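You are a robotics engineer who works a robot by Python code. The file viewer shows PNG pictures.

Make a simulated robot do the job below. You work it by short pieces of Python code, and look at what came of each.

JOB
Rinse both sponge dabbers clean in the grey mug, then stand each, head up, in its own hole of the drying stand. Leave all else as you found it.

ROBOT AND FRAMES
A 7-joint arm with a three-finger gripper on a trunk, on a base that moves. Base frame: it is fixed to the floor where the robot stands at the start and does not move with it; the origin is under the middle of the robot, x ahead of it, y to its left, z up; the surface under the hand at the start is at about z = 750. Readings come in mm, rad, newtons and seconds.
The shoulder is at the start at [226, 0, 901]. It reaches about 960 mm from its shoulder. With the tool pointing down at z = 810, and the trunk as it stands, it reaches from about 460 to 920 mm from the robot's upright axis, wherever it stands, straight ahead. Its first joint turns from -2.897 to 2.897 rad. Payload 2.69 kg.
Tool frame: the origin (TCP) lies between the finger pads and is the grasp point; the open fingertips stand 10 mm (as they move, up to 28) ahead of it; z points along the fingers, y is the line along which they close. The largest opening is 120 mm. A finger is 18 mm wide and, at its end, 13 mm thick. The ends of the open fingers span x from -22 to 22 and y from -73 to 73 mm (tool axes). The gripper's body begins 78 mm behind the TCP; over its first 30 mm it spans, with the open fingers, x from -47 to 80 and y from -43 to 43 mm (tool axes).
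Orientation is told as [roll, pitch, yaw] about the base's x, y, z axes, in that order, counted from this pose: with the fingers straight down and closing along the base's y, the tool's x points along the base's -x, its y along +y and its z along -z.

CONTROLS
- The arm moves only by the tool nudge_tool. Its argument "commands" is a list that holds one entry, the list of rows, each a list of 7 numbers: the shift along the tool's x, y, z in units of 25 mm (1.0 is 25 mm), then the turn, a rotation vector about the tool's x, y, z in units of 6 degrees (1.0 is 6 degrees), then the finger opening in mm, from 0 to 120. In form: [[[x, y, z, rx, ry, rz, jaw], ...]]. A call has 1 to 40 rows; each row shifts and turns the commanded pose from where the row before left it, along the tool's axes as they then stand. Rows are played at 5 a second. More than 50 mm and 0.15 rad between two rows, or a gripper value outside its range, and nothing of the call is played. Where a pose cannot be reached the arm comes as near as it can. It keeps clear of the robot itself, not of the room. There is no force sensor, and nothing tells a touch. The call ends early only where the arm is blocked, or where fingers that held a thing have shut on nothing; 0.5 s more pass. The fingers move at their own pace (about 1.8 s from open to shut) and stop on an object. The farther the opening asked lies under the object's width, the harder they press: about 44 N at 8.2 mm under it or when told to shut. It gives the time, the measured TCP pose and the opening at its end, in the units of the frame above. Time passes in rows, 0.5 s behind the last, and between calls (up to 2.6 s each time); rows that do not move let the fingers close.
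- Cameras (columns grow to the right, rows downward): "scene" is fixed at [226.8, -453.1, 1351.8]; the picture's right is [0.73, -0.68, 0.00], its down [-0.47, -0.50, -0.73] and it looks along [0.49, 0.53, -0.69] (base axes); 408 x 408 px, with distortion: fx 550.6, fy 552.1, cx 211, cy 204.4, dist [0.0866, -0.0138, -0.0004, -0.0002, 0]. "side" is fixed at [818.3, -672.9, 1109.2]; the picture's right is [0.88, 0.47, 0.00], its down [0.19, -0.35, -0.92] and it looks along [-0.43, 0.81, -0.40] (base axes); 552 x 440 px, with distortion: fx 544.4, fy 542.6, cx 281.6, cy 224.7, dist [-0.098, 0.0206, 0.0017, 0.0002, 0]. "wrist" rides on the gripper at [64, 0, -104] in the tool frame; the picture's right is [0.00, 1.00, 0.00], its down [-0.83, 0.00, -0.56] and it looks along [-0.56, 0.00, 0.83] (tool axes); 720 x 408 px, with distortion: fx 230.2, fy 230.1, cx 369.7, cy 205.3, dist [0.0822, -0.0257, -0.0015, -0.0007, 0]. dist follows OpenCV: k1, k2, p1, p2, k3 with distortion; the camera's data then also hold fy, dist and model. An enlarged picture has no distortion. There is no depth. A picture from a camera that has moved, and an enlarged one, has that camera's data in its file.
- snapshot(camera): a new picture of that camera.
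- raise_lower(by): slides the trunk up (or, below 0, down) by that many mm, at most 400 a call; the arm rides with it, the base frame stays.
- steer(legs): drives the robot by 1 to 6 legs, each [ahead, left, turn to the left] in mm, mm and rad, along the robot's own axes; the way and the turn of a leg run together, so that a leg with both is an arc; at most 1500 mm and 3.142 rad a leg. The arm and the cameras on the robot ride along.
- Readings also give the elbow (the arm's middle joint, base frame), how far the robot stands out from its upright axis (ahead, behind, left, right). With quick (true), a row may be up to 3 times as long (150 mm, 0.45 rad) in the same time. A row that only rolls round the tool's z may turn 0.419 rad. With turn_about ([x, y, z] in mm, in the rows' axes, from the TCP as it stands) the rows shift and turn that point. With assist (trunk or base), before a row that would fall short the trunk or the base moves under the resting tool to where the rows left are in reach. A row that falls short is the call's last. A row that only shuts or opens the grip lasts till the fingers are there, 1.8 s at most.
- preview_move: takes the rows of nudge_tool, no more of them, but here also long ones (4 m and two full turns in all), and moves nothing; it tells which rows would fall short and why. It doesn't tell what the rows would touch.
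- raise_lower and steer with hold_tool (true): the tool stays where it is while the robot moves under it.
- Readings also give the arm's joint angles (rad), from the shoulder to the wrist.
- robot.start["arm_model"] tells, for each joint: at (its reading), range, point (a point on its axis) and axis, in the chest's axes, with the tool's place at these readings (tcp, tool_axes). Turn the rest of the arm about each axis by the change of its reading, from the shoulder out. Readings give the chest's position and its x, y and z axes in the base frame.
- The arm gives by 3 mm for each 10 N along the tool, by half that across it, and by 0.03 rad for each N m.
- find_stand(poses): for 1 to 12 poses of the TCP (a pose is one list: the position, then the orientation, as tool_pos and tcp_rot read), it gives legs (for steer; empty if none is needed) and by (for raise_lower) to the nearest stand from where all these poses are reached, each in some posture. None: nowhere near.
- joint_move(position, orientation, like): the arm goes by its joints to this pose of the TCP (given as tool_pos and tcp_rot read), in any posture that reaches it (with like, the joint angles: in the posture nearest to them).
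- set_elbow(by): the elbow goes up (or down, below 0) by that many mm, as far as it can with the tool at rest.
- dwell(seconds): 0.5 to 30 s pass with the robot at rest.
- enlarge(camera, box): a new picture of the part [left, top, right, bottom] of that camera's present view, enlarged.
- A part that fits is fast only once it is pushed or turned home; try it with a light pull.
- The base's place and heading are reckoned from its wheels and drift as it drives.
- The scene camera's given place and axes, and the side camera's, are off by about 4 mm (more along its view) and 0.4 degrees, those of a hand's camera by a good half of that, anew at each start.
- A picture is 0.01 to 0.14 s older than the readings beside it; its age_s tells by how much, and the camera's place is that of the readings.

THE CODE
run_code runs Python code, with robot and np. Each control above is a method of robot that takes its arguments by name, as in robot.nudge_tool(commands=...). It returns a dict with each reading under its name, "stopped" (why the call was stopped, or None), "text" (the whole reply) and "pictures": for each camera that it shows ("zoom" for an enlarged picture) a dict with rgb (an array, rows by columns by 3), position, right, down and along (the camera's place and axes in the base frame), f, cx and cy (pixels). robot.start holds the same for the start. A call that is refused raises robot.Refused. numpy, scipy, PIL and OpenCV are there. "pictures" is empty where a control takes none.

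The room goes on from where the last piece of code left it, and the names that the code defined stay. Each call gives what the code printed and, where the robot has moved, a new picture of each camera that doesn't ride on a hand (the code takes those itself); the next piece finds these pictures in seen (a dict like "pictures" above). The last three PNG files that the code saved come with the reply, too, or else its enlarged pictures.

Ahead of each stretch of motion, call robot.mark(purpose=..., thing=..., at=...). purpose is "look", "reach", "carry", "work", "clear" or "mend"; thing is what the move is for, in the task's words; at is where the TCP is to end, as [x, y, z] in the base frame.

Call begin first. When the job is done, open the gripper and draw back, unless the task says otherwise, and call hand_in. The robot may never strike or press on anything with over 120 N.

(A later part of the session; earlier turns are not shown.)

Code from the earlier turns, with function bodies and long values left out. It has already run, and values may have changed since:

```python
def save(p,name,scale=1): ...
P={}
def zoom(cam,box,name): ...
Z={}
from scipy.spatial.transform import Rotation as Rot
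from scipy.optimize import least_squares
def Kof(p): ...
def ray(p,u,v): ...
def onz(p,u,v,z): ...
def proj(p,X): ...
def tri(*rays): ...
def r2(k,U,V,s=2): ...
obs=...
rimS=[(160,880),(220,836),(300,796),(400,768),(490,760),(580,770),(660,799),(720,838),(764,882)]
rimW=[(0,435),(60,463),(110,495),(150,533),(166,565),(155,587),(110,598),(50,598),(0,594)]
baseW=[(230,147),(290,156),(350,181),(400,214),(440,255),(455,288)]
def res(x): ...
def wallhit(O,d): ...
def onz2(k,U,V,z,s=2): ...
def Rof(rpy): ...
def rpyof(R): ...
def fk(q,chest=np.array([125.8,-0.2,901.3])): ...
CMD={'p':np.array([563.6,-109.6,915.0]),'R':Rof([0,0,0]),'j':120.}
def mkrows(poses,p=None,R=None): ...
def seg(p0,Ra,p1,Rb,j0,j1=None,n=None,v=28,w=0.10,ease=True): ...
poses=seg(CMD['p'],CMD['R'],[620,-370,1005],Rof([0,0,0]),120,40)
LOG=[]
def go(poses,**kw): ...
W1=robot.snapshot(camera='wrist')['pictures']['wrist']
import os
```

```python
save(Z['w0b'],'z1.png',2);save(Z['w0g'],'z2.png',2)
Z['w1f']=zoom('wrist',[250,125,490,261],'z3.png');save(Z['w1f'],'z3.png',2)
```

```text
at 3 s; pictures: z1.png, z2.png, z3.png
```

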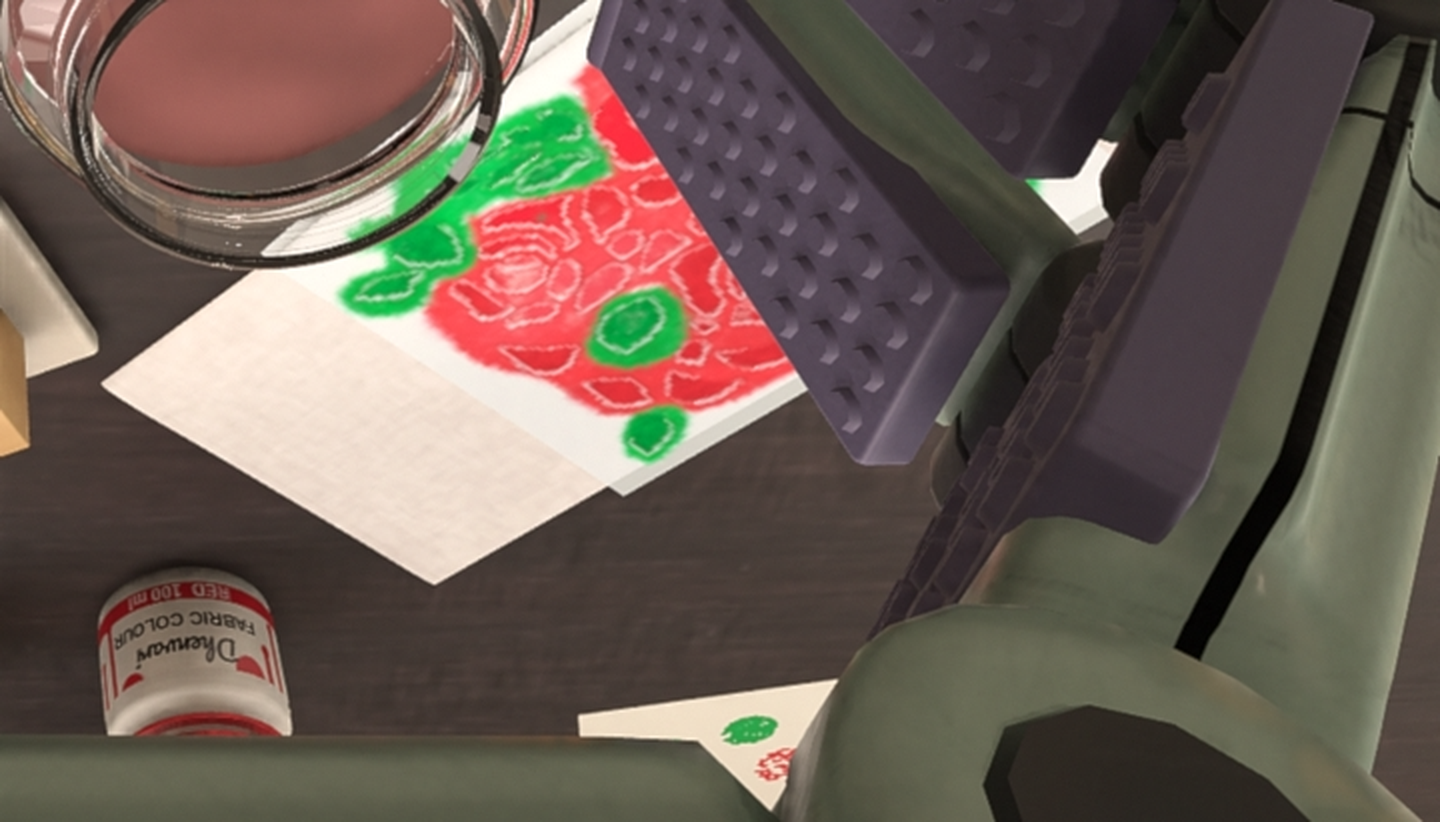

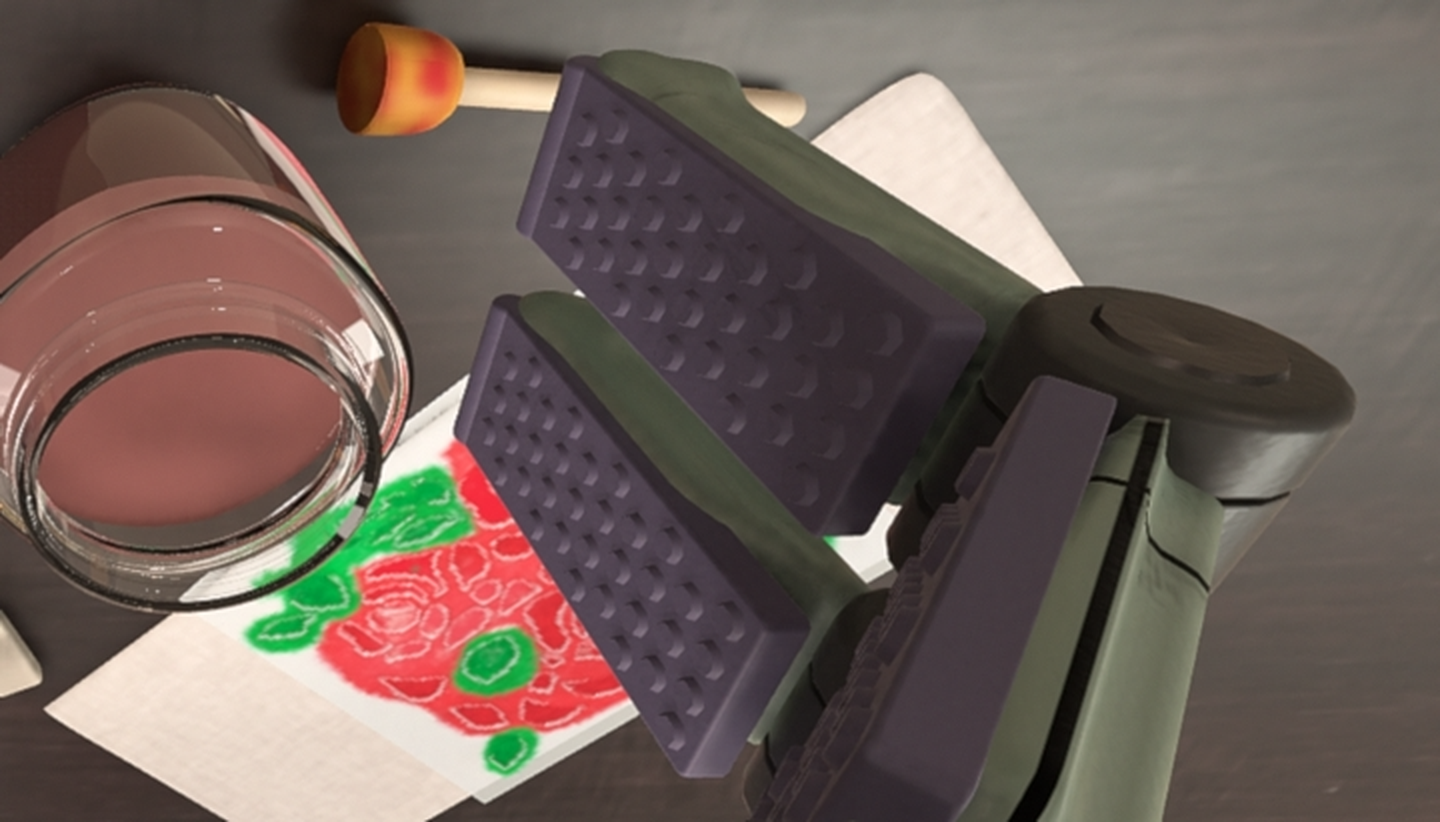

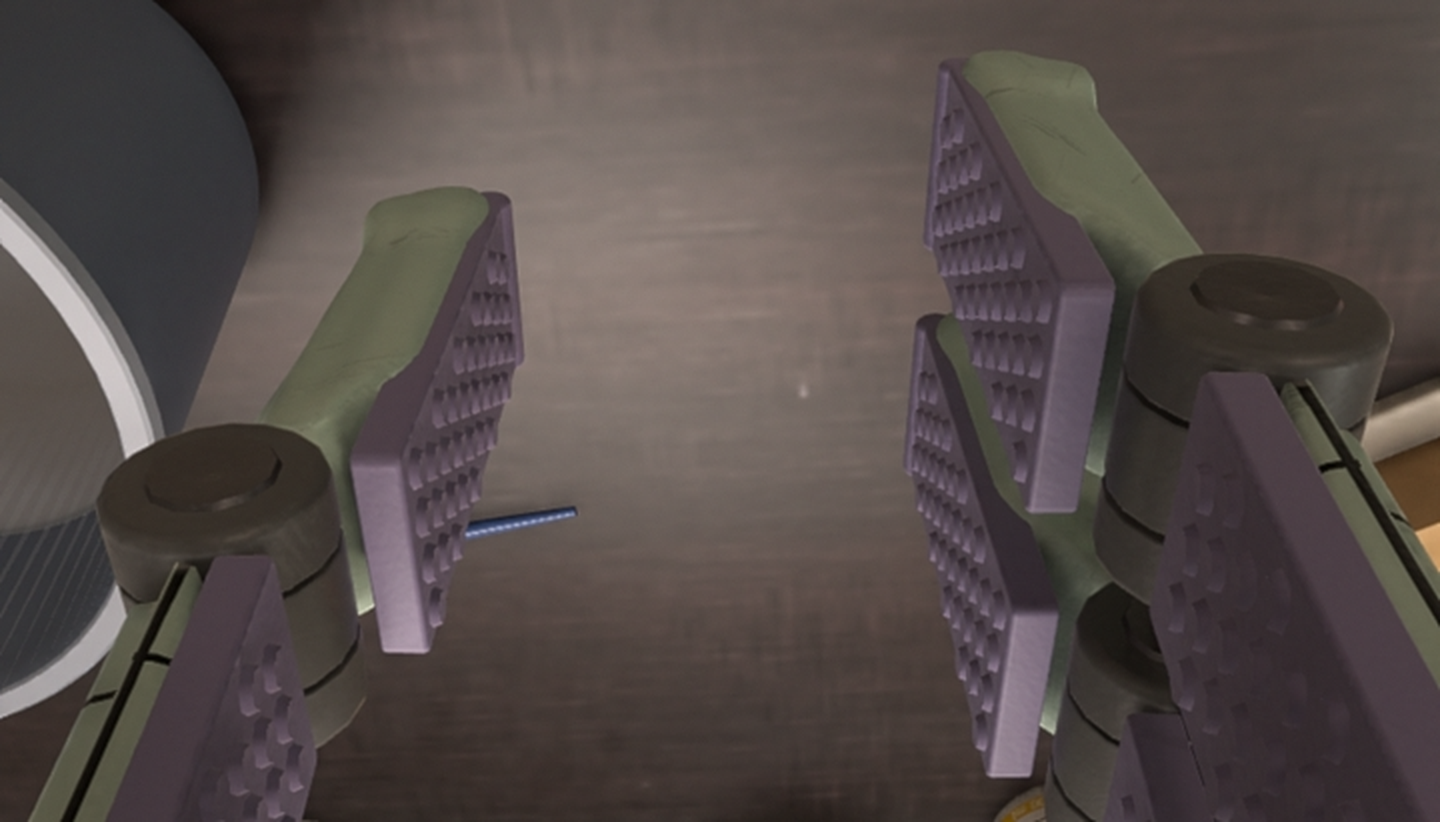

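```python
def camM(p): return np.stack([p['right'],p['down'],p['along']],1)
def orth(M):
    u,_,v=np.linalg.svd(M);return u@v
ST={0:dict(p=np.array([563.8,-109.5,914.9]),R=Rof([0,0,0]),w=P['wrist']),
    1:dict(p=np.array([620.7,-371.,1003.6]),R=Rof([0,.001,0]),w=W1)}
for s in ST.values(): print(s['R'].T@(s['w']['position']-s['p']), s['R'].T@camM(s['w']))
print(fk(np.array(LOG[-1][1]['joint angles']))[:2])
MP=np.array([64.,0,-104]);a_=np.arctan2(.556,.831)
MR=np.array([[0,1,0],[-np.cos(a_),0,-np.sin(a_)],[-np.sin(a_),0,np.cos(a_)]]).T
MR=orth(sum(s['R'].T@camM(s['w']) for s in ST.values()))
INFO={}
for k in ['sg','sr','ss','sh','c']:INFO[k]=('scene',0,2)
INFO['s1c']=('scene',1,3)
for k in ['dg','ds','dh','a']:INFO[k]=('side',0,2)
for k in ['d1h','d1c']:INFO[k]=('side',1,2)
for k in ['wg','wr','ws','b','m1','m2','w0a','w0b','w0c','w0f','w0g']:INFO[k]=('wrist',0,2)
for k in ['w1m','w1t','w1c','w1f']:INFO[k]=('wrist',1,2)
obs['holeG']+=[('w1c',190,93.5)];obs['c2']+=[('w1c',329,126)];obs['c1']+=[('w1t',471,616)];obs['b1']+=[('w1t',418,570)]
obs['gtip']+=[('w1t',238,232)];obs['gneck']+=[('w1t',482,297)]
obs['rface']+=[('w1t',972,116)]
obs['rtip']=[('sr',158,180),('wr',1283,459),('w1t',1274,154)]
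obs['cl1']=[('s1c',1120,862),('w0b',102,384),('d1c',906,855),('ss',143,244),('ds',773,267),('ws',1217,440)]
obs['cl2']=[('s1c',1033,545),('w0b',435,585),('w1c',541,376)]
obs['st1']=[('s1c',816,535),('w0b',623,497),('w1c',797,257),('w1t',781,800)]
obs['st2']=[('s1c',302,555),('w1t',1223,554),('d1c',750,417)]
obs['st3']=[('s1c',892,879),('w1t',609,606)]
obs['cd1']=[('s1c',1038,364),('w0b',578,715),('w1c',627,553)]
obs['cd2']=[('s1c',1166,217),('w1c',563,750)]
obs['cd3']=[('s1c',637,236),('w1c',1176,465)]
obs['leaf']=[('s1c',686,660),('w1c',886,38),('w0b',632,326),('d1c',865,591)]
# tool-fixed points
tobs={'sc1':[('sh',449,256),('dh',431,168)],'sc2':[('sh',548,200),('dh',574,176)],
'sc3':[('sh',443,376),('dh',430,336),('d1h',259,92)],'sc4':[('sh',538,319),('dh',569,349),('d1h',448,97)],
'f0a':[('sh',176,488),('dh',589,657),('w0g',570,60)],'f0b':[('sh',222,464),('dh',653,665),('w0g',519,232)],
'f0c':[('sh',241,451),('dh',678,670),('w0g',498,298)],'f0d':[('sh',285,428),('dh',744,679),('w0g',455,436)],
'f1b':[('d1h',575,743),('w1f',926,246)],'f1c':[('d1h',610,750),('w1f',922,317)],'f1d':[('d1h',693,765),('w1f',906,471)],
'g1a':[('d1h',492,493),('w1f',1062,285)],'g1b':[('d1h',569,501),('w1f',1030,511)],'g1c':[('d1h',611,507),('w1f',1016,611)],'g1d':[('d1h',694,516),('w1f',988,776)]}
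FLAT=[['cd1','cd2','cd3'],['cl1','cl2'],['st1','st2','st3','leaf'],['c1','c2','c3','c4','holeG','holeR'],['b1','b4']]
def nxy(k,U,V):
    p=Z[k];s=INFO[k][2]
    return np.array([((U+.5)/s-.5-p['cx'])/p['f'],((V+.5)/s-.5-p['cy'])/p['f']])
CAL={}
def BA(extra=None,verbose=True):
    sk=sorted(ST);wn=list(obs);tn=list(tobs)
    def unpack(x):
        C={}
        for i,c in enumerate(['scene','side']):
            C[c]=(P[c]['position']+x[6*i:6*i+3],Rot.from_rotvec(x[6*i+3:6*i+6]/1000).as_matrix()@orth(camM(P[c])))
        C['mount']=(MP+x[12:15],Rot.from_rotvec(x[15:18]/1000).as_matrix()@MR)
        for i,s in enumerate(sk):
            y=x[18+6*i:24+6*i];C[s]=(ST[s]['p']+y[:3],Rot.from_rotvec(y[3:]/1000).as_matrix()@ST[s]['R'])
        o=18+6*len(sk);pts=x[o:].reshape(-1,3)
        return C,dict(zip(wn+tn,pts))
    def res(x,show=False):
        C,X=unpack(x);r=[]
        for i,c in enumerate(['scene','side']):
            r+=list(camM(P[c]).T@x[6*i:6*i+3]/[3,3,5])+list(x[6*i+3:6*i+6]/5.5)
        r+=list(x[12:15]/2)+list(x[15:18]/3.3)
        for i,s in enumerate(sk):
            y=x[18+6*i:24+6*i];r+=list(y[:3]/.8)+list(y[3:]/2.5)
        for D,tool in((obs,0),(tobs,1)):
            for n,L in D.items():
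                e=[]
                for k,U,V in L:
                    o,M=campose(k,C);Xw=X[n]
                    if tool: tp,tR=C[INFO[k][1]];Xw=tp+tR@Xw
                    c=M.T@(Xw-o);sig=np.hypot(1.0/Z[k]['f'],(.6 if n[0] in 'fgr' else .15)/abs(c[2]))
                    ee=(c[:2]/c[2]-nxy(k,U,V));r+=list(ee/sig);e.append(round(float(np.linalg.norm(ee)*c[2]),1))
                if show:print(n,X[n],e)
        for g in FLAT:
            z=np.array([X[n][2] for n in g]);r+=list((z-z.mean())/.2)
        r+=[(X['f0a'][0]+X['f0d'][0])/.7,(X['f0b'][0]+X['f0c'][0])/.7,(X['g1a'][0]+X['g1d'][0])/.7,(X['sc3'][0]+X['sc4'][0])/.5,(X['sc1'][0]+X['sc2'][0])/.5]
        for n in['f0a','f0b','f0c','f0d']: r+=[(X[n][1]-60.3)/.8,(X[n][2]-9.7)/1]
        if extra: r+=extra(C,X)
        return np.array(r)
    x0=[np.zeros(18+6*len(sk))]
    C0,_=unpack(np.zeros(18+6*len(sk)))
    for n in wn:x0.append(tri(*[cray(*a,C=C0) for a in obs[n]])[0])
    for n in tn:
        rr=[]
        for a in tobs[n]:
            o,d=cray(*a,C=C0);tp,tR=C0[INFO[a[0]][1]];rr.append((tR.T@(o-tp),tR.T@d))
        x0.append(tri(*rr)[0])
    s=least_squares(res,np.concatenate(x0),loss='soft_l1',f_scale=2)
    C,X=unpack(s.x);CAL.clear();CAL.update(C)
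    if verbose: res(s.x,True)
    print(s.x[:18+6*len(sk)].reshape(-1,6),s.cost)
    return X
def campose(k,C=None):
    C=CAL if C is None else C
    c,s,_=INFO[k]
    if c!='wrist':return C[c]
    tp,tR=C[s];return tp+tR@C['mount'][0],tR@C['mount'][1]
def cray(k,U,V,C=None):
    o,M=campose(k,C);d=M@np.append(nxy(k,U,V),1);return o,d/np.linalg.norm(d)
def cz(k,U,V,z):
    o,d=cray(k,U,V);return o+d*(z-o[2])/d[2]
def cproj(k,X):
    o,M=campose(k);c=(np.atleast_2d(X)-o)@M;p=Z[k];s=INFO[k][2]
    return (c[:,:2]/c[:,2:]*p['f']+[p['cx'],p['cy']]+.5)*s-.5
X=BA()
```

```text
[  62.8   -1.3 -102.4] [[ 0.004 -0.831 -0.556]
 [ 1.     0.002  0.004]
 [-0.002 -0.556  0.831]]
[  64.303   -0.1   -103.236] [[ 0.006 -0.831 -0.556]
 [ 1.     0.006  0.002]
 [ 0.002 -0.556  0.831]]
(array([ 619.564, -370.469, 1003.852]), array([[-1.   ,  0.002, -0.001],
       [ 0.002,  1.   , -0.001],
       [ 0.001, -0.001, -1.   ]]))
holeG [ 781.643 -127.321  791.748] [0.1, 0.2, 0.2, 0.3]
holeR [ 808.336 -176.78   791.75 ] [0.1, 0.2, 0.2]
c1 [ 746.915 -115.681  791.554] [0.3, 0.1, 0.2, 0.5]
c2 [790.765 -91.926 791.542] [0.2, 0.2, 0.2, 0.1]
c3 [ 842.781 -188.608  791.577] [0.1, 0.2, 0.2]
c4 [ 799.051 -212.213  791.58 ] [0.1, 0.1, 0.0]
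b1 [ 747.157 -115.663  757.695] [0.2, 0.2, 0.1, 0.2]
b4 [ 799.355 -212.052  757.716] [0.1, 0.0, 0.0]
gtip [ 629.917 -212.648  753.353] [0.5, 0.3, 0.4, 0.4]
gneck [ 649.142 -131.208  757.563] [0.2, 0.1, 0.0, 0.5]
rtip [606.836  89.891 754.635] [0.7, 0.4, 0.3]
rface [596.635 -14.484 762.688] [0.3, 0.2, 0.3]
cl1 [816.891 -69.222 750.485] [0.3, 0.1, 0.7, 0.3, 0.2, 0.3]
cl2 [909.862  40.89  750.521] [0.2, 0.3, 0.1]
st1 [863.563  87.286 751.888] [0.3, 0.5, 0.3, 0.7]
st2 [742.776 184.658 751.838] [0.7, 0.4, 0.4]
st3 [765.422 -32.746 751.844] [0.2, 0.2]
cd1 [986.891 104.732 749.61 ] [0.1, 0.1, 0.0]
cd2 [1088.926  133.704  749.607] [0.4, 0.1]
cd3 [946.633 248.479 749.616] [0.4, 0.1]
leaf [792.012  70.313 751.823] [1.0, 0.6, 0.4, 0.2]
sc1 [  17.006  -43.144 -128.295] [0.1, 0.0]
sc2 [ -17.093  -43.265 -128.484] [0.0, 0.0]
sc3 [ 17.076 -43.103 -92.176] [0.0, 0.1, 0.0]
sc4 [-17.005 -43.252 -92.264] [0.0, 0.1, 0.0]
f0a [22.12  60.279  9.563] [0.6, 0.3, 0.2]
f0b [ 3.855 60.418  9.655] [0.3, 0.3, 0.0]
f0c [-3.845 60.341  9.56 ] [0.3, 0.2, 0.1]
f0d [-22.173  60.354   9.689] [0.7, 0.3, 0.2]
f1b [ 3.985 19.521 27.365] [0.1, 0.1]
f1c [-3.809 19.759 27.513] [0.1, 0.0]
f1d [-22.204  19.471  27.22 ] [0.1, 0.1]
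g1a [ 21.846  21.018 -18.946] [0.1, 0.2]
g1b [  4.831  21.038 -19.396] [0.0, 0.0]
g1c [ -4.195  21.137 -19.295] [0.0, 0.0]
g1d [-21.574  21.012 -19.343] [0.3, 0.3]
[[ 0.233 -1.613  5.475  4.405 -5.703 -1.009]
 [ 0.707 -1.094  0.192  2.981  0.271  1.814]
 [-2.856 -0.95   3.536  1.92   0.709  1.925]
 [-0.191 -0.079 -0.116  0.284 -0.207 -0.087]
 [ 0.056  0.123 -0.096 -1.074  0.837 -0.766]] 17.286767355961075
at 3 s; pictures: none, as the robot has not moved
```

```python
rimI=[('w1m',a,b) for a,b in [(348,335),(365,262),(440,186),(570,150),(700,168),(850,228),(1000,350),(1080,480),(1050,692),(960,745),(860,756),(700,722),(550,645),(430,530),(365,420)]]+[('a',a,b) for a,b in [(490,779),(400,786),(300,815),(210,870),(600,795),(700,845)]]
rimO=[('a',a,b) for a,b in rimS]+[('w1m',a,b) for a,b in [(309,335),(330,425),(400,540),(550,680),(700,749),(860,776),(960,768),(1050,725)]]+[('b',a,b) for a,b in rimW[5:]]
def rr(L,cx,cy,z,r): return [np.hypot(*(cz(*a,z)[:2]-[cx,cy]))-r for a in L]
s=least_squares(lambda x:rr(rimI,x[0],x[1],x[2],x[3])+rr(rimO,x[0],x[1],x[2],x[4]),[690,-550,888,70,75]);print(s.x,np.round(s.fun,1))
MC=s.x[:2]
wat=[('w1m',a,b) for a,b in [(630,160),(598,210),(587,280),(600,350),(640,420),(720,508),(820,566),(950,595),(1050,580)]]
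s=least_squares(lambda x:rr(wat,*MC,x[0],x[1]),[820,62]);print('water',s.x,np.round(s.fun,1))
bot=[('w1m',a,b) for a,b in [(767,195),(765,240),(778,295),(810,350),(870,415),(950,462)]]
s=least_squares(lambda x:rr(bot,*MC,x[0],x[1]),[755,55]);print('bottom',s.x,np.round(s.fun,1))
print([np.round(rr(bot[:3],*MC,z,0),1) for z in(752,755,758)])
bas=[('w1m',a,b) for a,b in [(970,48),(1050,64),(1120,108),(1180,175),(1212,250),(1216,300)]]+[('b',a,b) for a,b in baseW]
for z in (750,753,756):print('base',z,np.round(rr(bas,*MC,z,0),1))
def wid(k,a,b,X):
    o,M=campose(k);dist=np.linalg.norm(np.array(X)-o)
    return np.arccos(cray(k,*a)[1]@cray(k,*b)[1])*dist
print('g dia',wid('wg',(607,341),(593,404),[640,-170,755]),wid('sg',(473,452),(425,492),[640,-170,755]),'head',wid('wg',(1166,419),(1129,584),[652,-114,758]))
print('r dia',wid('wr',(602,368),(597,455),[600,20,760]),'head',wid('wr',(285,255),(250,518),[596,-14,762]))
print('gface',cz('wg',1148,501,758.5),'rneck',cz('wr',490,404,761))
print('holes',wid('ds',(488,171),(546,174),X['holeG']),wid('ds',(481,160),(558,166),X['holeG']),wid('ds',(630,398),(706,404),X['holeR']),wid('ds',(621,386),(719,396),X['holeR']))
jr=[('d1c',146,383),('d1c',414,395),('d1c',280,436),('s1c',515,885),('s1c',808,885),('s1c',660,787),('s1c',660,983),('w0b',72,150),('w0b',503,80),('w0b',250,270)]
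s=least_squares(lambda x:rr(jr,*x),[660,-55,838,35]);print('jar rim',s.x,np.round(s.fun,1), wid('s1c',(463,1000),(852,1000),[*s.x[:2],815]))
```

```text
[ 692.548 -548.129  888.096   68.389   74.931] [ 0.6  0.6  0.3  0.4 -0.3 -0.4 -0.9 -0.9  0.5  0.9  0.3 -1.3 -1.3 -1.4 -0.2 -0.1  0.3  1.  -0.2  0.5  1.5 -0.3  0.2  0.2 -0.3 -0.4 -0.3 -0.5 -0.5
 -0.4  0.3  0.1 -0.3  1.5  0.8 -0.   0.5 -0.3  0.8 -0.3 -0.9  0.2]
water [834.096  62.501] [-0.1 -0.1 -0.1  0.2 -0.6  0.3  0.1 -0.1  0.3]
bottom [787.135  50.697] [ 0.2 -0.5 -0.9 -1.4  0.1  2.5]
[array([68.9, 72.5, 76.1]), array([67.1, 70.5, 73.8]), array([65.4, 68.4, 71.5])]
base 750 [55.  54.9 53.8 53.5 54.  54.7 54.2 52.8 51.7 51.2 52.2 54.3]
base 753 [55.7 56.  55.1 54.9 55.1 55.4 55.5 56.2 56.2 56.  56.3 56.9]
base 756 [56.4 57.2 56.5 56.2 56.1 56.1 57.2 59.7 60.8 60.8 60.5 59.7]
g dia 6.72914874088172 7.461159104060216 head 17.918274260949037
r dia 8.057832466517496 head 23.933133676486094
gface [ 652.682 -115.321  758.5  ] rneck [598.927   8.414 761.   ]
holes 7.943714769660418 10.548423430259794 9.365934910499723 12.082204574018622
jar rim [648.933 -57.617 837.904  34.154] [ 0.8  0.2  0.2 -0.4 -0.6 -0.2 -0.7  0.2  0.3  0.2] 90.92975596332991
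at 3 s; pictures: none, as the robot has not moved
```

```python
def tray(k,U,V):
    o,d=cray(k,U,V);tp,tR=CAL[INFO[k][1]];return tR.T@(o-tp),tR.T@d
def tplane(k,U,V,ax,val):
    o,d=tray(k,U,V);return o+d*(val-o[ax])/d[ax]
print('knuckle',tri(tray('d1h',464,552),tray('w1f',212,480))[0],tplane('d1h',727,484,0,-25),tplane('d1h',722,150,0,-25),tplane('dh',769,478,0,-25),tplane('w1f',1268,290,0,25),tplane('w1f',212,478,0,12))
print('cam corners',tri(tray('sh',192,390),tray('dh',285,264)),tri(tray('sh',160,335),tray('dh',238,188)),tri(tray('sh',240,315),tray('dh',355,215)))
print([tplane('dh',*a,1,-15) for a in[(285,264),(238,188),(305,132),(355,215)]])
print([tplane('sh',*a,1,y) for a,y in[((192,390),-15),((88,318),15),((240,315),-15),((140,245),15)]])
print('body',[tplane('dh',*a,1,-43) for a in[(403,365),(600,388),(403,125)]])
print('box',[tplane('d1h',*a,0,-47) for a in[(720,113),(805,100)]],[tplane('dh',*a,0,-47) for a in[(742,350),(742,180),(795,175)]])
Z['w1w']=zoom('wrist',[0,0,260,130],'z1.png')
```

```text
knuckle [  0.611 -32.026 -19.886] [-25.     27.146 -24.563] [-25.     24.689 -81.582] [-25.     63.766 -43.481] [ 25.     31.303 -25.572] [ 12.    -33.001 -26.32 ]
cam corners (array([  72.298,  -12.696, -100.071]), [0.0, 0.0]) (array([  82.307,  -13.971, -119.331]), [2.6, 2.6]) (array([  54.424,  -10.285, -112.177]), [0.2, 0.2])
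[array([  70.905,  -15.   , -100.493]), array([  83.528,  -15.   , -117.291]), array([  64.847,  -15.   , -130.963]), array([  51.675,  -15.   , -113.018])]
[array([  74.134,  -15.   , -102.409]), array([  81.13 ,   15.   , -110.773]), array([  58.421,  -15.   , -116.641]), array([  63.953,   15.   , -123.92 ])]
body [array([ 23.975, -43.   , -85.267]), array([-24.426, -43.   , -84.565]), array([  23.936,  -43.   , -136.841])]
box [array([-47.   , -17.595, -89.809]), array([-47.   ,  10.855, -90.513])] [array([-47.   , -17.705, -90.629]), array([ -47.   ,  -22.737, -127.207]), array([ -47.   ,    9.791, -124.927])]
at 3 s; pictures: z1.png
```

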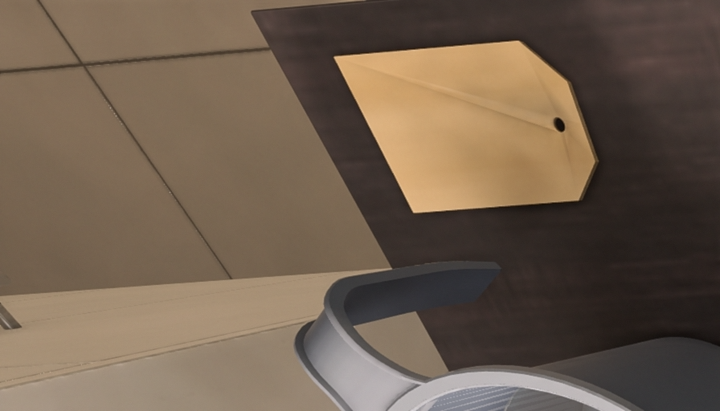

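```python
def boxpts(lo,hi,st=3):
    g=[np.linspace(a,b,max(2,int(np.ceil((b-a)/st))+1)) for a,b in zip(lo,hi)]
    G=np.stack(np.meshgrid(*g,indexing='ij'),-1).reshape(-1,3)
    m=np.any(np.isclose(G,lo)|np.isclose(G,hi),1);return G[m]
def hand(gap):
    yk=gap/2+12.5;zk=-82+np.sqrt(56.3**2-(yk-30)**2);F=[]
    for sg,hw in((1,22.3),(-1,9.3)):
        F.append(boxpts([-hw,gap/2,zk+5],[hw,gap/2+14,zk+53.7])*[1,sg,1])
        for (yy,zz) in((yk,zk),(30,-82)):
            F.append(np.array([[x,sg*(yy+9*np.cos(a)),zz+9*np.sin(a)] for x in np.linspace(-hw-3,hw+3,7) for a in np.arange(0,6.28,.4)]))
        for s in np.linspace(0,1,18):
            F.append(boxpts([-hw,-10,0],[hw,8,.1],6)*[1,sg,1]+[0,sg*(yk+(30-yk)*s),zk+(-82-zk)*s])
    B=[boxpts([-26,-43,-140],[26,43,-83]),boxpts([-47,-18,-127],[-26,18,-89]),boxpts([-38,-38,-190],[38,38,-140],8),boxpts([-55,-55,-285],[55,55,-190],12)]
    cb=boxpts([-13,-16,-25],[13,16,0]);Rc=np.array([[.83,0,-.56],[0,1,0],[.56,0,.83]]);B.append(cb@Rc.T+[62,0,-105])
    return np.vstack(F),np.vstack(B)
DAB={'r':dict(L=105.2,hl=23,r=4,R=12),'g':dict(L=100,hl=16.5,r=3.4,R=9)}
def dabpts(k,tip,a):
    D=DAB[k];u=np.cross(a,[0,1,0]);u/=np.linalg.norm(u);v=np.cross(a,u)
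    ring=lambda s,r:[tip+s*a+r*(np.cos(t)*u+np.sin(t)*v) for t in np.arange(0,6.28,.5)]
    H=np.array(sum([ring(s,D['r']) for s in np.arange(0,D['L']-D['hl'],4)],[]))
    n=D['L']-D['hl'];S=np.array(sum([ring(n+f*D['hl'],g*D['R']) for f,g in[(0,.45),(.13,.72),(.35,.9),(.7,.98),(1,1)]],[]))
    return H,S
def mugclear(Q):
    r=np.hypot(*(Q[:,:2]-MC).T);z=Q[:,2];d=np.full(len(Q),1e9)
    poly=np.array([[0,754],[53,754],[68,888.5],[75.5,888.5],[75.5,883],[72,883],[57,750]])
    W=np.stack([r,z],1)
    for a,b in zip(poly[:-1],poly[1:]):
        t=np.clip((W-a)@(b-a)/((b-a)@(b-a)),0,1);d=np.minimum(d,np.linalg.norm(W-a-t[:,None]*(b-a),axis=1))
    return d.min()
def rinseR(yaw,th,roll=0): return Rof([0,-np.radians(th),np.radians(yaw)])@Rot.from_rotvec([0,0,np.radians(roll)]).as_matrix()
print(rinseR(0,45))
F,B=hand(8)
for sl,zt in((4.4,22.5),):
  a=np.array([np.cos(np.radians(sl)),0,-np.sin(np.radians(sl))]);H,S=dabpts('r',np.array([-40,0,zt]),a)
  for th in(40,45,50,55,60,65):
    R=rinseR(0,th);z=831-(S@R.T)[:,2].max()
    out=[]
    for h in range(-5,45,5):
        p=np.array([MC[0]+h,MC[1],z]);out.append(round(mugclear(np.vstack([F,B,H,S])@R.T+p),1))
    print(th,'z',round(z,1),'finger low',round((F@R.T)[:,2].min()+z,1),out)
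```

```text
[[-0.707  0.     0.707]
 [ 0.     1.     0.   ]
 [-0.707  0.    -0.707]]
40 z 865.2 finger low 830.6 [np.float64(4.9), np.float64(8.1), np.float64(11.3), np.float64(8.5), np.float64(3.5), np.float64(0.3), np.float64(0.0), np.float64(0.0), np.float64(0.0), np.float64(0.0)]
45 z 867.6 finger low 833.2 [np.float64(2.2), np.float64(5.1), np.float64(8.0), np.float64(9.8), np.float64(4.9), np.float64(0.0), np.float64(0.1), np.float64(0.0), np.float64(0.0), np.float64(0.0)]
50 z 869.7 finger low 835.7 [np.float64(0.2), np.float64(2.3), np.float64(4.7), np.float64(7.3), np.float64(6.5), np.float64(1.6), np.float64(0.1), np.float64(0.0), np.float64(0.0), np.float64(0.0)]
55 z 871.3 finger low 837.9 [np.float64(0.2), np.float64(0.4), np.float64(0.5), np.float64(2.9), np.float64(4.2), np.float64(3.5), np.float64(0.1), np.float64(0.1), np.float64(0.0), np.float64(0.0)]
60 z 872.4 finger low 839.9 [np.float64(0.0), np.float64(0.1), np.float64(0.1), np.float64(0.0), np.float64(0.1), np.float64(0.2), np.float64(1.3), np.float64(0.0), np.float64(0.0), np.float64(0.0)]
65 z 873.2 finger low 841.9 [np.float64(0.1), np.float64(0.0), np.float64(0.0), np.float64(0.1), np.float64(0.0), np.float64(0.0), np.float64(0.0), np.float64(0.1), np.float64(0.0), np.float64(0.0)]
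at 3 s; pictures: none, as the robot has not moved
```

```python
TZ=749.5
rt=np.array([606.9,90.5,753.9]);rf=X['rface'].copy();ra=(rf-rt)/np.linalg.norm(rf-rt)
ryaw=np.arctan2(-ra[1],-ra[0]);print(ra,np.degrees(ryaw),np.linalg.norm(rf-rt))
rg=rt+40*ra;print(rg)
Rg=Rof([0,0,ryaw])
def hdir(yaw): return np.array([np.cos(np.radians(yaw)),np.sin(np.radians(yaw)),0])
def rinseP(yaw,h,z): return np.array([*MC,z])+h*hdir(yaw)
def insR(point_yaw,down=4.4): return Rof([0,np.radians(90-down),np.radians(point_yaw+180)])
print(insR(-90))
YW=-35
for py in(-90,-75,-60):
  Ri=insR(py)
  seq=[(np.array([*rg[:2],900]),Rg,22),(np.array([*rg[:2],778]),Rg,22),(np.array([*rg[:2],920]),Rg,22),
     (rinseP(YW,12,975),rinseR(YW,43),22),(rinseP(YW,12,865),rinseR(YW,43),22),(rinseP(YW,12,975),rinseR(YW,43),22),
     (X['holeR']+[0,0,90]-22*Ri[:,2],Ri,22),(X['holeR']+[0,0,25]-22*Ri[:,2],Ri,22)]
  print(py,np.degrees(Rot.from_matrix(rinseR(YW,43).T@Ri).as_rotvec()),robot.preview_move(commands=[mkrows(seq)])['text'])
```

```text
[-0.097 -0.992  0.083] 84.41558285873568 105.85013860004887
[603.021  50.827 757.221]
[[ 0.    -1.    -0.   ]
 [-0.077  0.    -0.997]
 [ 0.997  0.    -0.077]]
-90 [  51.599   66.63  -132.344] every row is in reach
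-75 [  56.241   50.778 -144.251] every row is in reach
-60 [  60.281   33.151 -154.614] every row is in reach
at 3 s; pictures: scene, side
```

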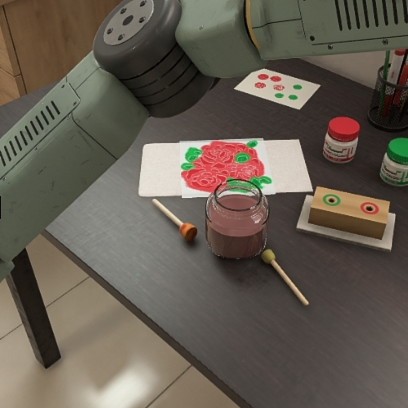

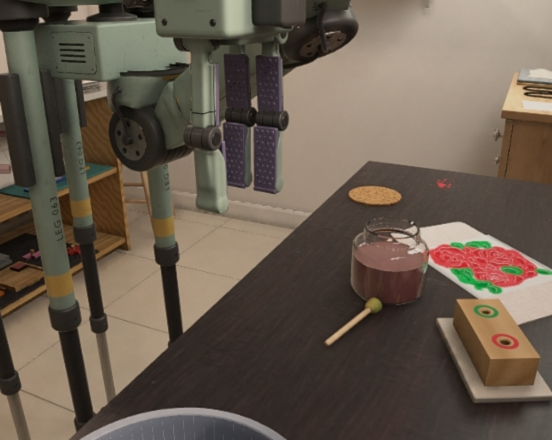

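```python
from scipy.special import comb
def bez(C,s):
    C=np.array(C,float);n=len(C)-1
    return sum(comb(n,i)*(1-s)**(n-i)*s**i*C[i] for i in range(n+1))
def sm(s,a=0,b=1):
    t=np.clip((s-a)/(b-a),0,1);return t*t*(3-2*t)
def slerp(Ra,Rb,s): return Rot.from_rotvec(Rot.from_matrix(Rb@Ra.T).as_rotvec()*s).as_matrix()@Ra
def path(fp,fR,fj,v=36,w=.135,ramp=3):
    S=np.linspace(0,1,401);Ps=[fp(s) for s in S];Rs=[fR(s) for s in S]
    c=np.r_[0,np.cumsum([max(np.linalg.norm(Ps[i+1]-Ps[i])/v,Rot.from_matrix(Rs[i].T@Rs[i+1]).magnitude()/w,1e-9) for i in range(400)])]
    n=int(np.ceil(c[-1]))
    while True:
        wt=np.minimum(1,np.minimum(np.arange(1,n+1),np.arange(n,0,-1))/ramp)
        if wt.sum()>=c[-1]:break
        n+=1
    ss=np.interp(np.cumsum(wt)/wt.sum()*c[-1],c,S);ss[-1]=1
    return [(fp(s),fR(s),float(fj(s))) for s in ss]
def station():
    w=robot.snapshot(camera='wrist')['pictures']['wrist'];L=LOG[-1][1]
    Rm=Rof(L['tcp_rot']);Rw=orth(camM(w))@MR.T
    R=orth(Rm+Rw);p=(np.array(L['tool_pos'])+w['position']-Rw@MP)/2
    k=max(ST)+1;ST[k]=dict(p=p,R=R,w=w,cmd=dict(CMD));print('station',k,p,rpyof(R))
    CAL[k]=(p,R);return k
def zz(key,cam,box,st,name=None,s=2):
    Z[key]=robot.enlarge(camera=cam,box=[int(b) for b in box])['pictures']['zoom'];INFO[key]=(cam,st,s)
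    if name:save(Z[key],name,s)
def boxat(cam,Xw,half):
    o,M=CAL[cam];p=dict(P[cam]);p.update(position=o,right=M[:,0],down=M[:,1],along=M[:,2])
    u,v=proj(p,np.array(Xw,float))[0];H,W=p['rgb'].shape[:2]
    return [max(0,u-half),max(0,v-half),min(W,u+half),min(H,v+half)]
p0=CMD['p'].copy();Ra=CMD['R'].copy();pre=np.array([*rg[:2],803])
poses=path(lambda s:bez([p0,[610,-120,985],[*rg[:2],960],pre],s),lambda s:slerp(Ra,Rg,sm(s,0,.85)),lambda s:40-16*min(1,s*1.5))
F,B=hand(30)
def jarclear(Q):
    r=np.hypot(Q[:,0]-649,Q[:,1]+57.6)-46;z=Q[:,2]-840
    return np.where((r>0)&(z>0),np.hypot(r,z),np.maximum(r,z)).min()
print(len(poses),min(jarclear(np.vstack([F,B])@R.T+p) for p,R,j in poses))
robot.mark(purpose='reach',thing='red sponge dabber',at=[float(rg[0]),float(rg[1]),779])
r=go(poses);k=station()
zz('w2a','wrist',[220,20,520,250],k,'z1.png');zz('s2a','scene',boxat('scene',rg+[0,-10,20],45),k,'z2.png');zz('d2a','side',boxat('side',pre+[0,0,50],75),k,'z3.png')
```

```text
18 37.92642092903361
t: 6.8
tool_pos: [601.8, 50.7, 801.2]
tcp_rot: [0.001, 0.004, 1.475]
finger_gap: 24.0
joint angles: [-1.265, 1.834, 1.318, 2.152, 1.21, 1.628, 0.735]
elbow: [361.2, 319.0, 1001.2]
joints allow a turn about the tool's z of: [2.269, -1.222]
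trunk travel left (down, up): [-478.0, 135.0]
robot x, y, heading: [0.4, 0.7, -0.005]
stands out: [653.0, 306.0, 391.0, 306.0]
chest position: [125.8, -0.2, 901.7]
chest axes: [[1.0, 0.0, 0.0], [0.0, 1.0, 0.0], [0.0, 0.0, 1.0]]
cmd [603.021  50.827 803.   ] [0.    0.    1.473]
station 2 [602.235  50.138 801.211] [0.002 0.004 1.475]
at 7 s; pictures: scene, side, z1.png, z2.png, z3.png
```

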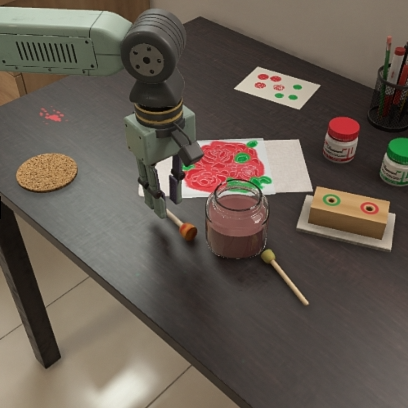

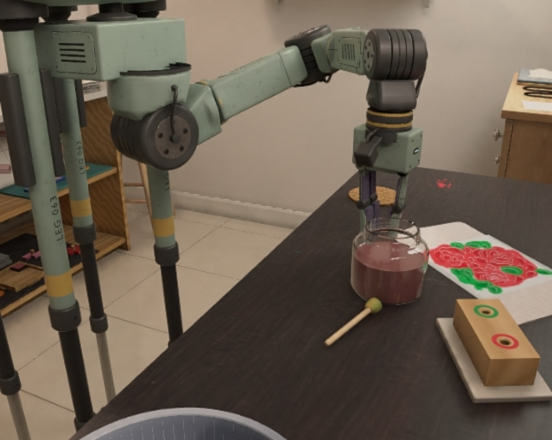

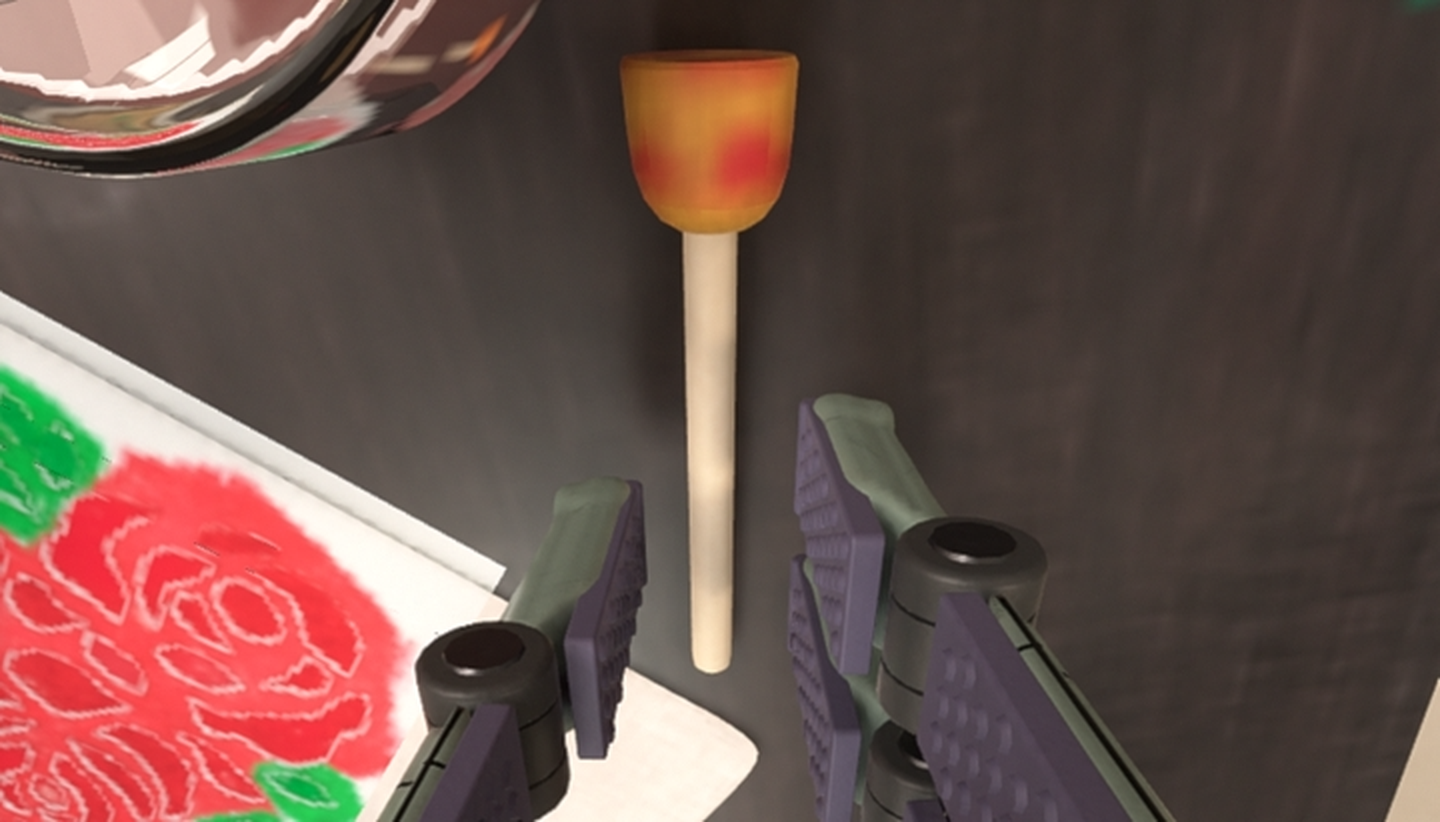

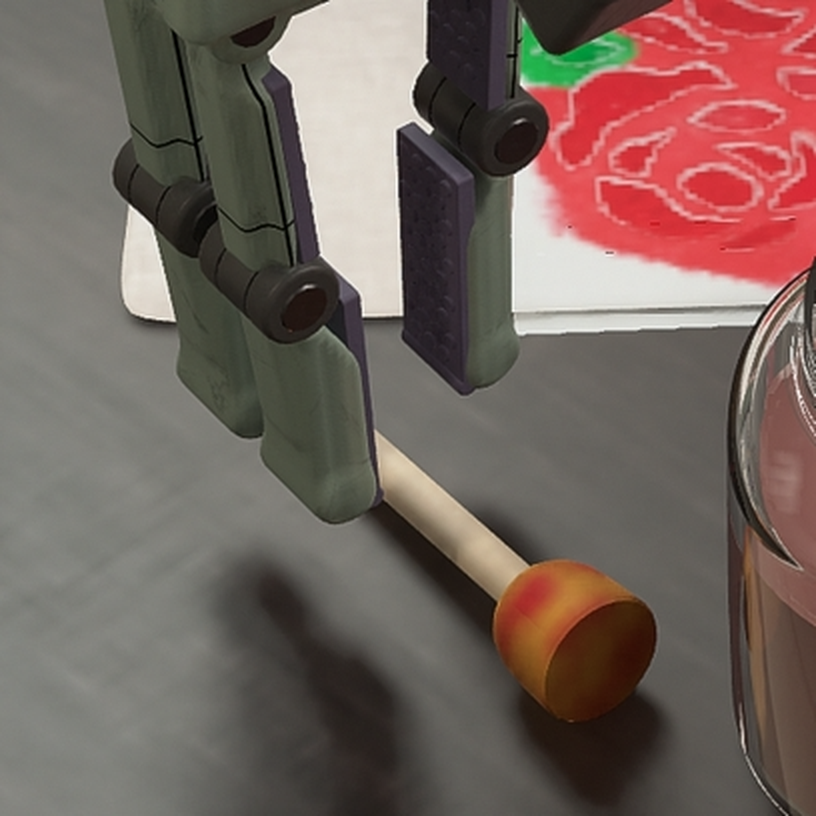

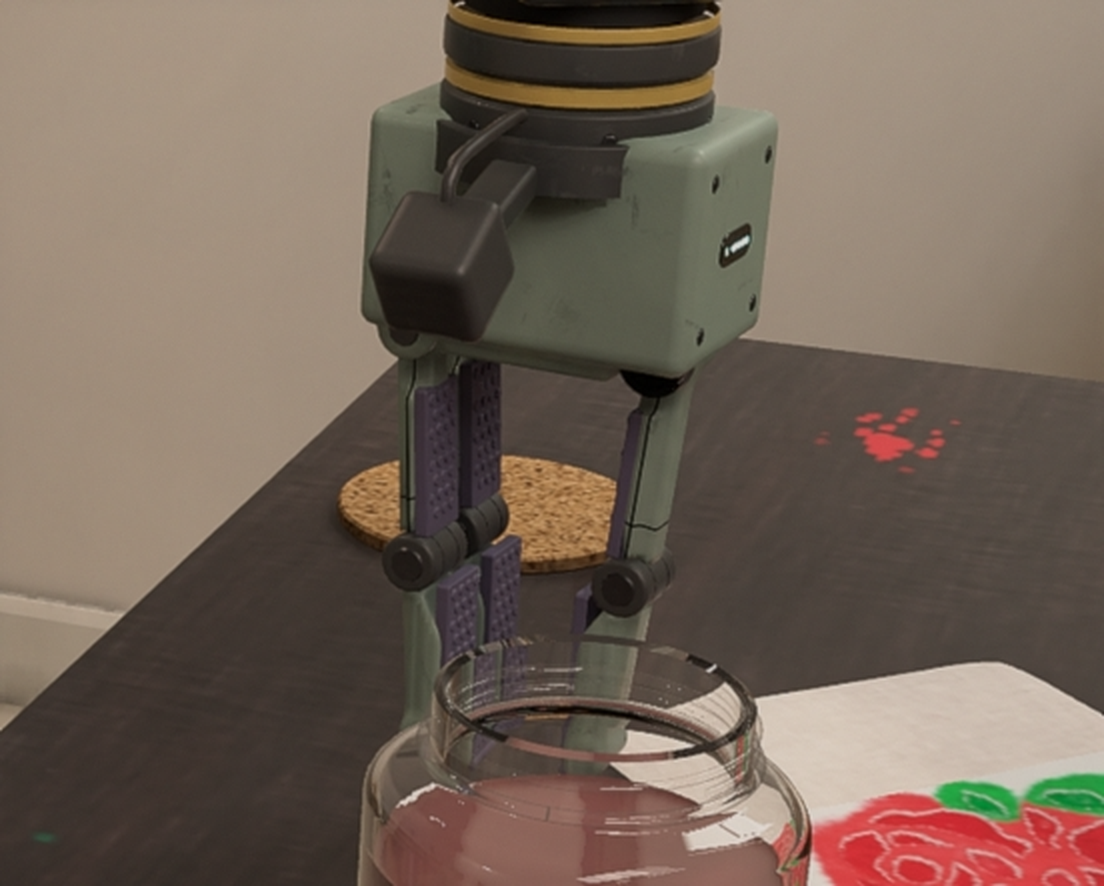

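```python
for n,a in zip(['sc1','sc2','sc3','sc4'],[(716,184),(769,154),(700,337),(753,303)]):tobs[n].append(('d2a',*a))
obs['st4']=[('s1c',316,902),('sr',486,153),('w2a',506,568)]
FLAT[2].append('st4')
obs['rface'].append(('w2a',709,57))
X=BA(verbose=False);print(CAL[2][0],rpyof(CAL[2][1]),X['st4'],X['rface'],X['cd1'],X['holeR'],X['holeG'])
tp,tR=CAL[2]
print(tR.T@(cz('w2a',711,672,755)-tp),tR.T@(X['rface']-tp),tR.T@(cz('w2a',710,232,764)-tp))
print('fingertip',tplane('s2a',467,394,0,9),tplane('w2a',803,402,0,22), tri(tray('s2a',465,393),tray('w2a',641,483)))
print('dia',wid('w2a',(684,300),(737,300),[600,20,760]))
print(fk(np.array(r['joint angles']),np.array(r['chest position']))[0])
```

```text
[[ 0.2   -0.555  5.31   3.129 -6.333 -1.912]
 [ 0.962 -1.05   0.037  2.921  0.36   1.575]
 [-2.979 -0.643  3.727  2.632  0.189  2.479]
 [ 0.144 -0.277 -0.203  0.262 -0.197 -0.592]
 [ 0.171  0.105 -0.152 -1.043  0.669 -0.816]
 [-0.461  0.158  0.149  0.255 -0.397 -0.116]] 18.57117353005609
[601.774  50.296 801.36 ] [0.001 0.004 1.475] [646.041  63.933 751.991] [597.529 -14.282 761.975] [987.018 103.838 749.818] [ 808.692 -177.085  791.785] [ 782.016 -127.627  791.774]
[-40.531  -2.311  46.2  ] [64.534 -2.037 39.634] [43.535 -2.172 37.527]
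fingertip [  9.    -14.839  27.914] [22.    11.781 26.932] (array([  9.85 , -13.323,  26.047]), [0.5, 0.5])
dia 8.315459544410649
[602.585  50.083 802.074]
at 7 s; pictures: none, as the robot has not moved
```

```python
g=np.array([rg[0]+1.7,rg[1]+.3,779.8])
poses=[(CMD['p']+(g-CMD['p'])*s,Rg,24) for s in(.45,.8,1)]+[(g,Rg,0),(g,Rg,0)]
r=go(poses);k=station()
zz('w3a','wrist',[220,0,520,230],k,'z1.png');zz('s3a','scene',boxat('scene',rg+[0,-10,15],40),k,'z2.png')
```

```text
t: 8.8
tool_pos: [606.1, 51.1, 778.8]
tcp_rot: [0.003, 0.004, 1.475]
finger_gap: 7.8
joint angles: [-1.262, 1.808, 1.368, 2.168, 1.258, 1.599, 0.733]
elbow: [364.5, 320.4, 991.7]
joints allow a turn about the tool's z of: [2.269, -1.571]
trunk travel left (down, up): [-478.0, 135.0]
robot x, y, heading: [0.4, 0.7, -0.005]
stands out: [656.0, 306.0, 393.0, 306.0]
chest position: [125.8, -0.2, 901.6]
chest axes: [[1.0, 0.0, 0.0], [0.0, 1.0, 0.0], [0.0, 0.0, 1.0]]
cmd [604.721  51.127 779.8  ] [0.    0.    1.473]
station 3 [605.849  51.212 778.513] [0.002 0.003 1.474]
at 9 s; pictures: scene, side, z1.png, z2.png
```

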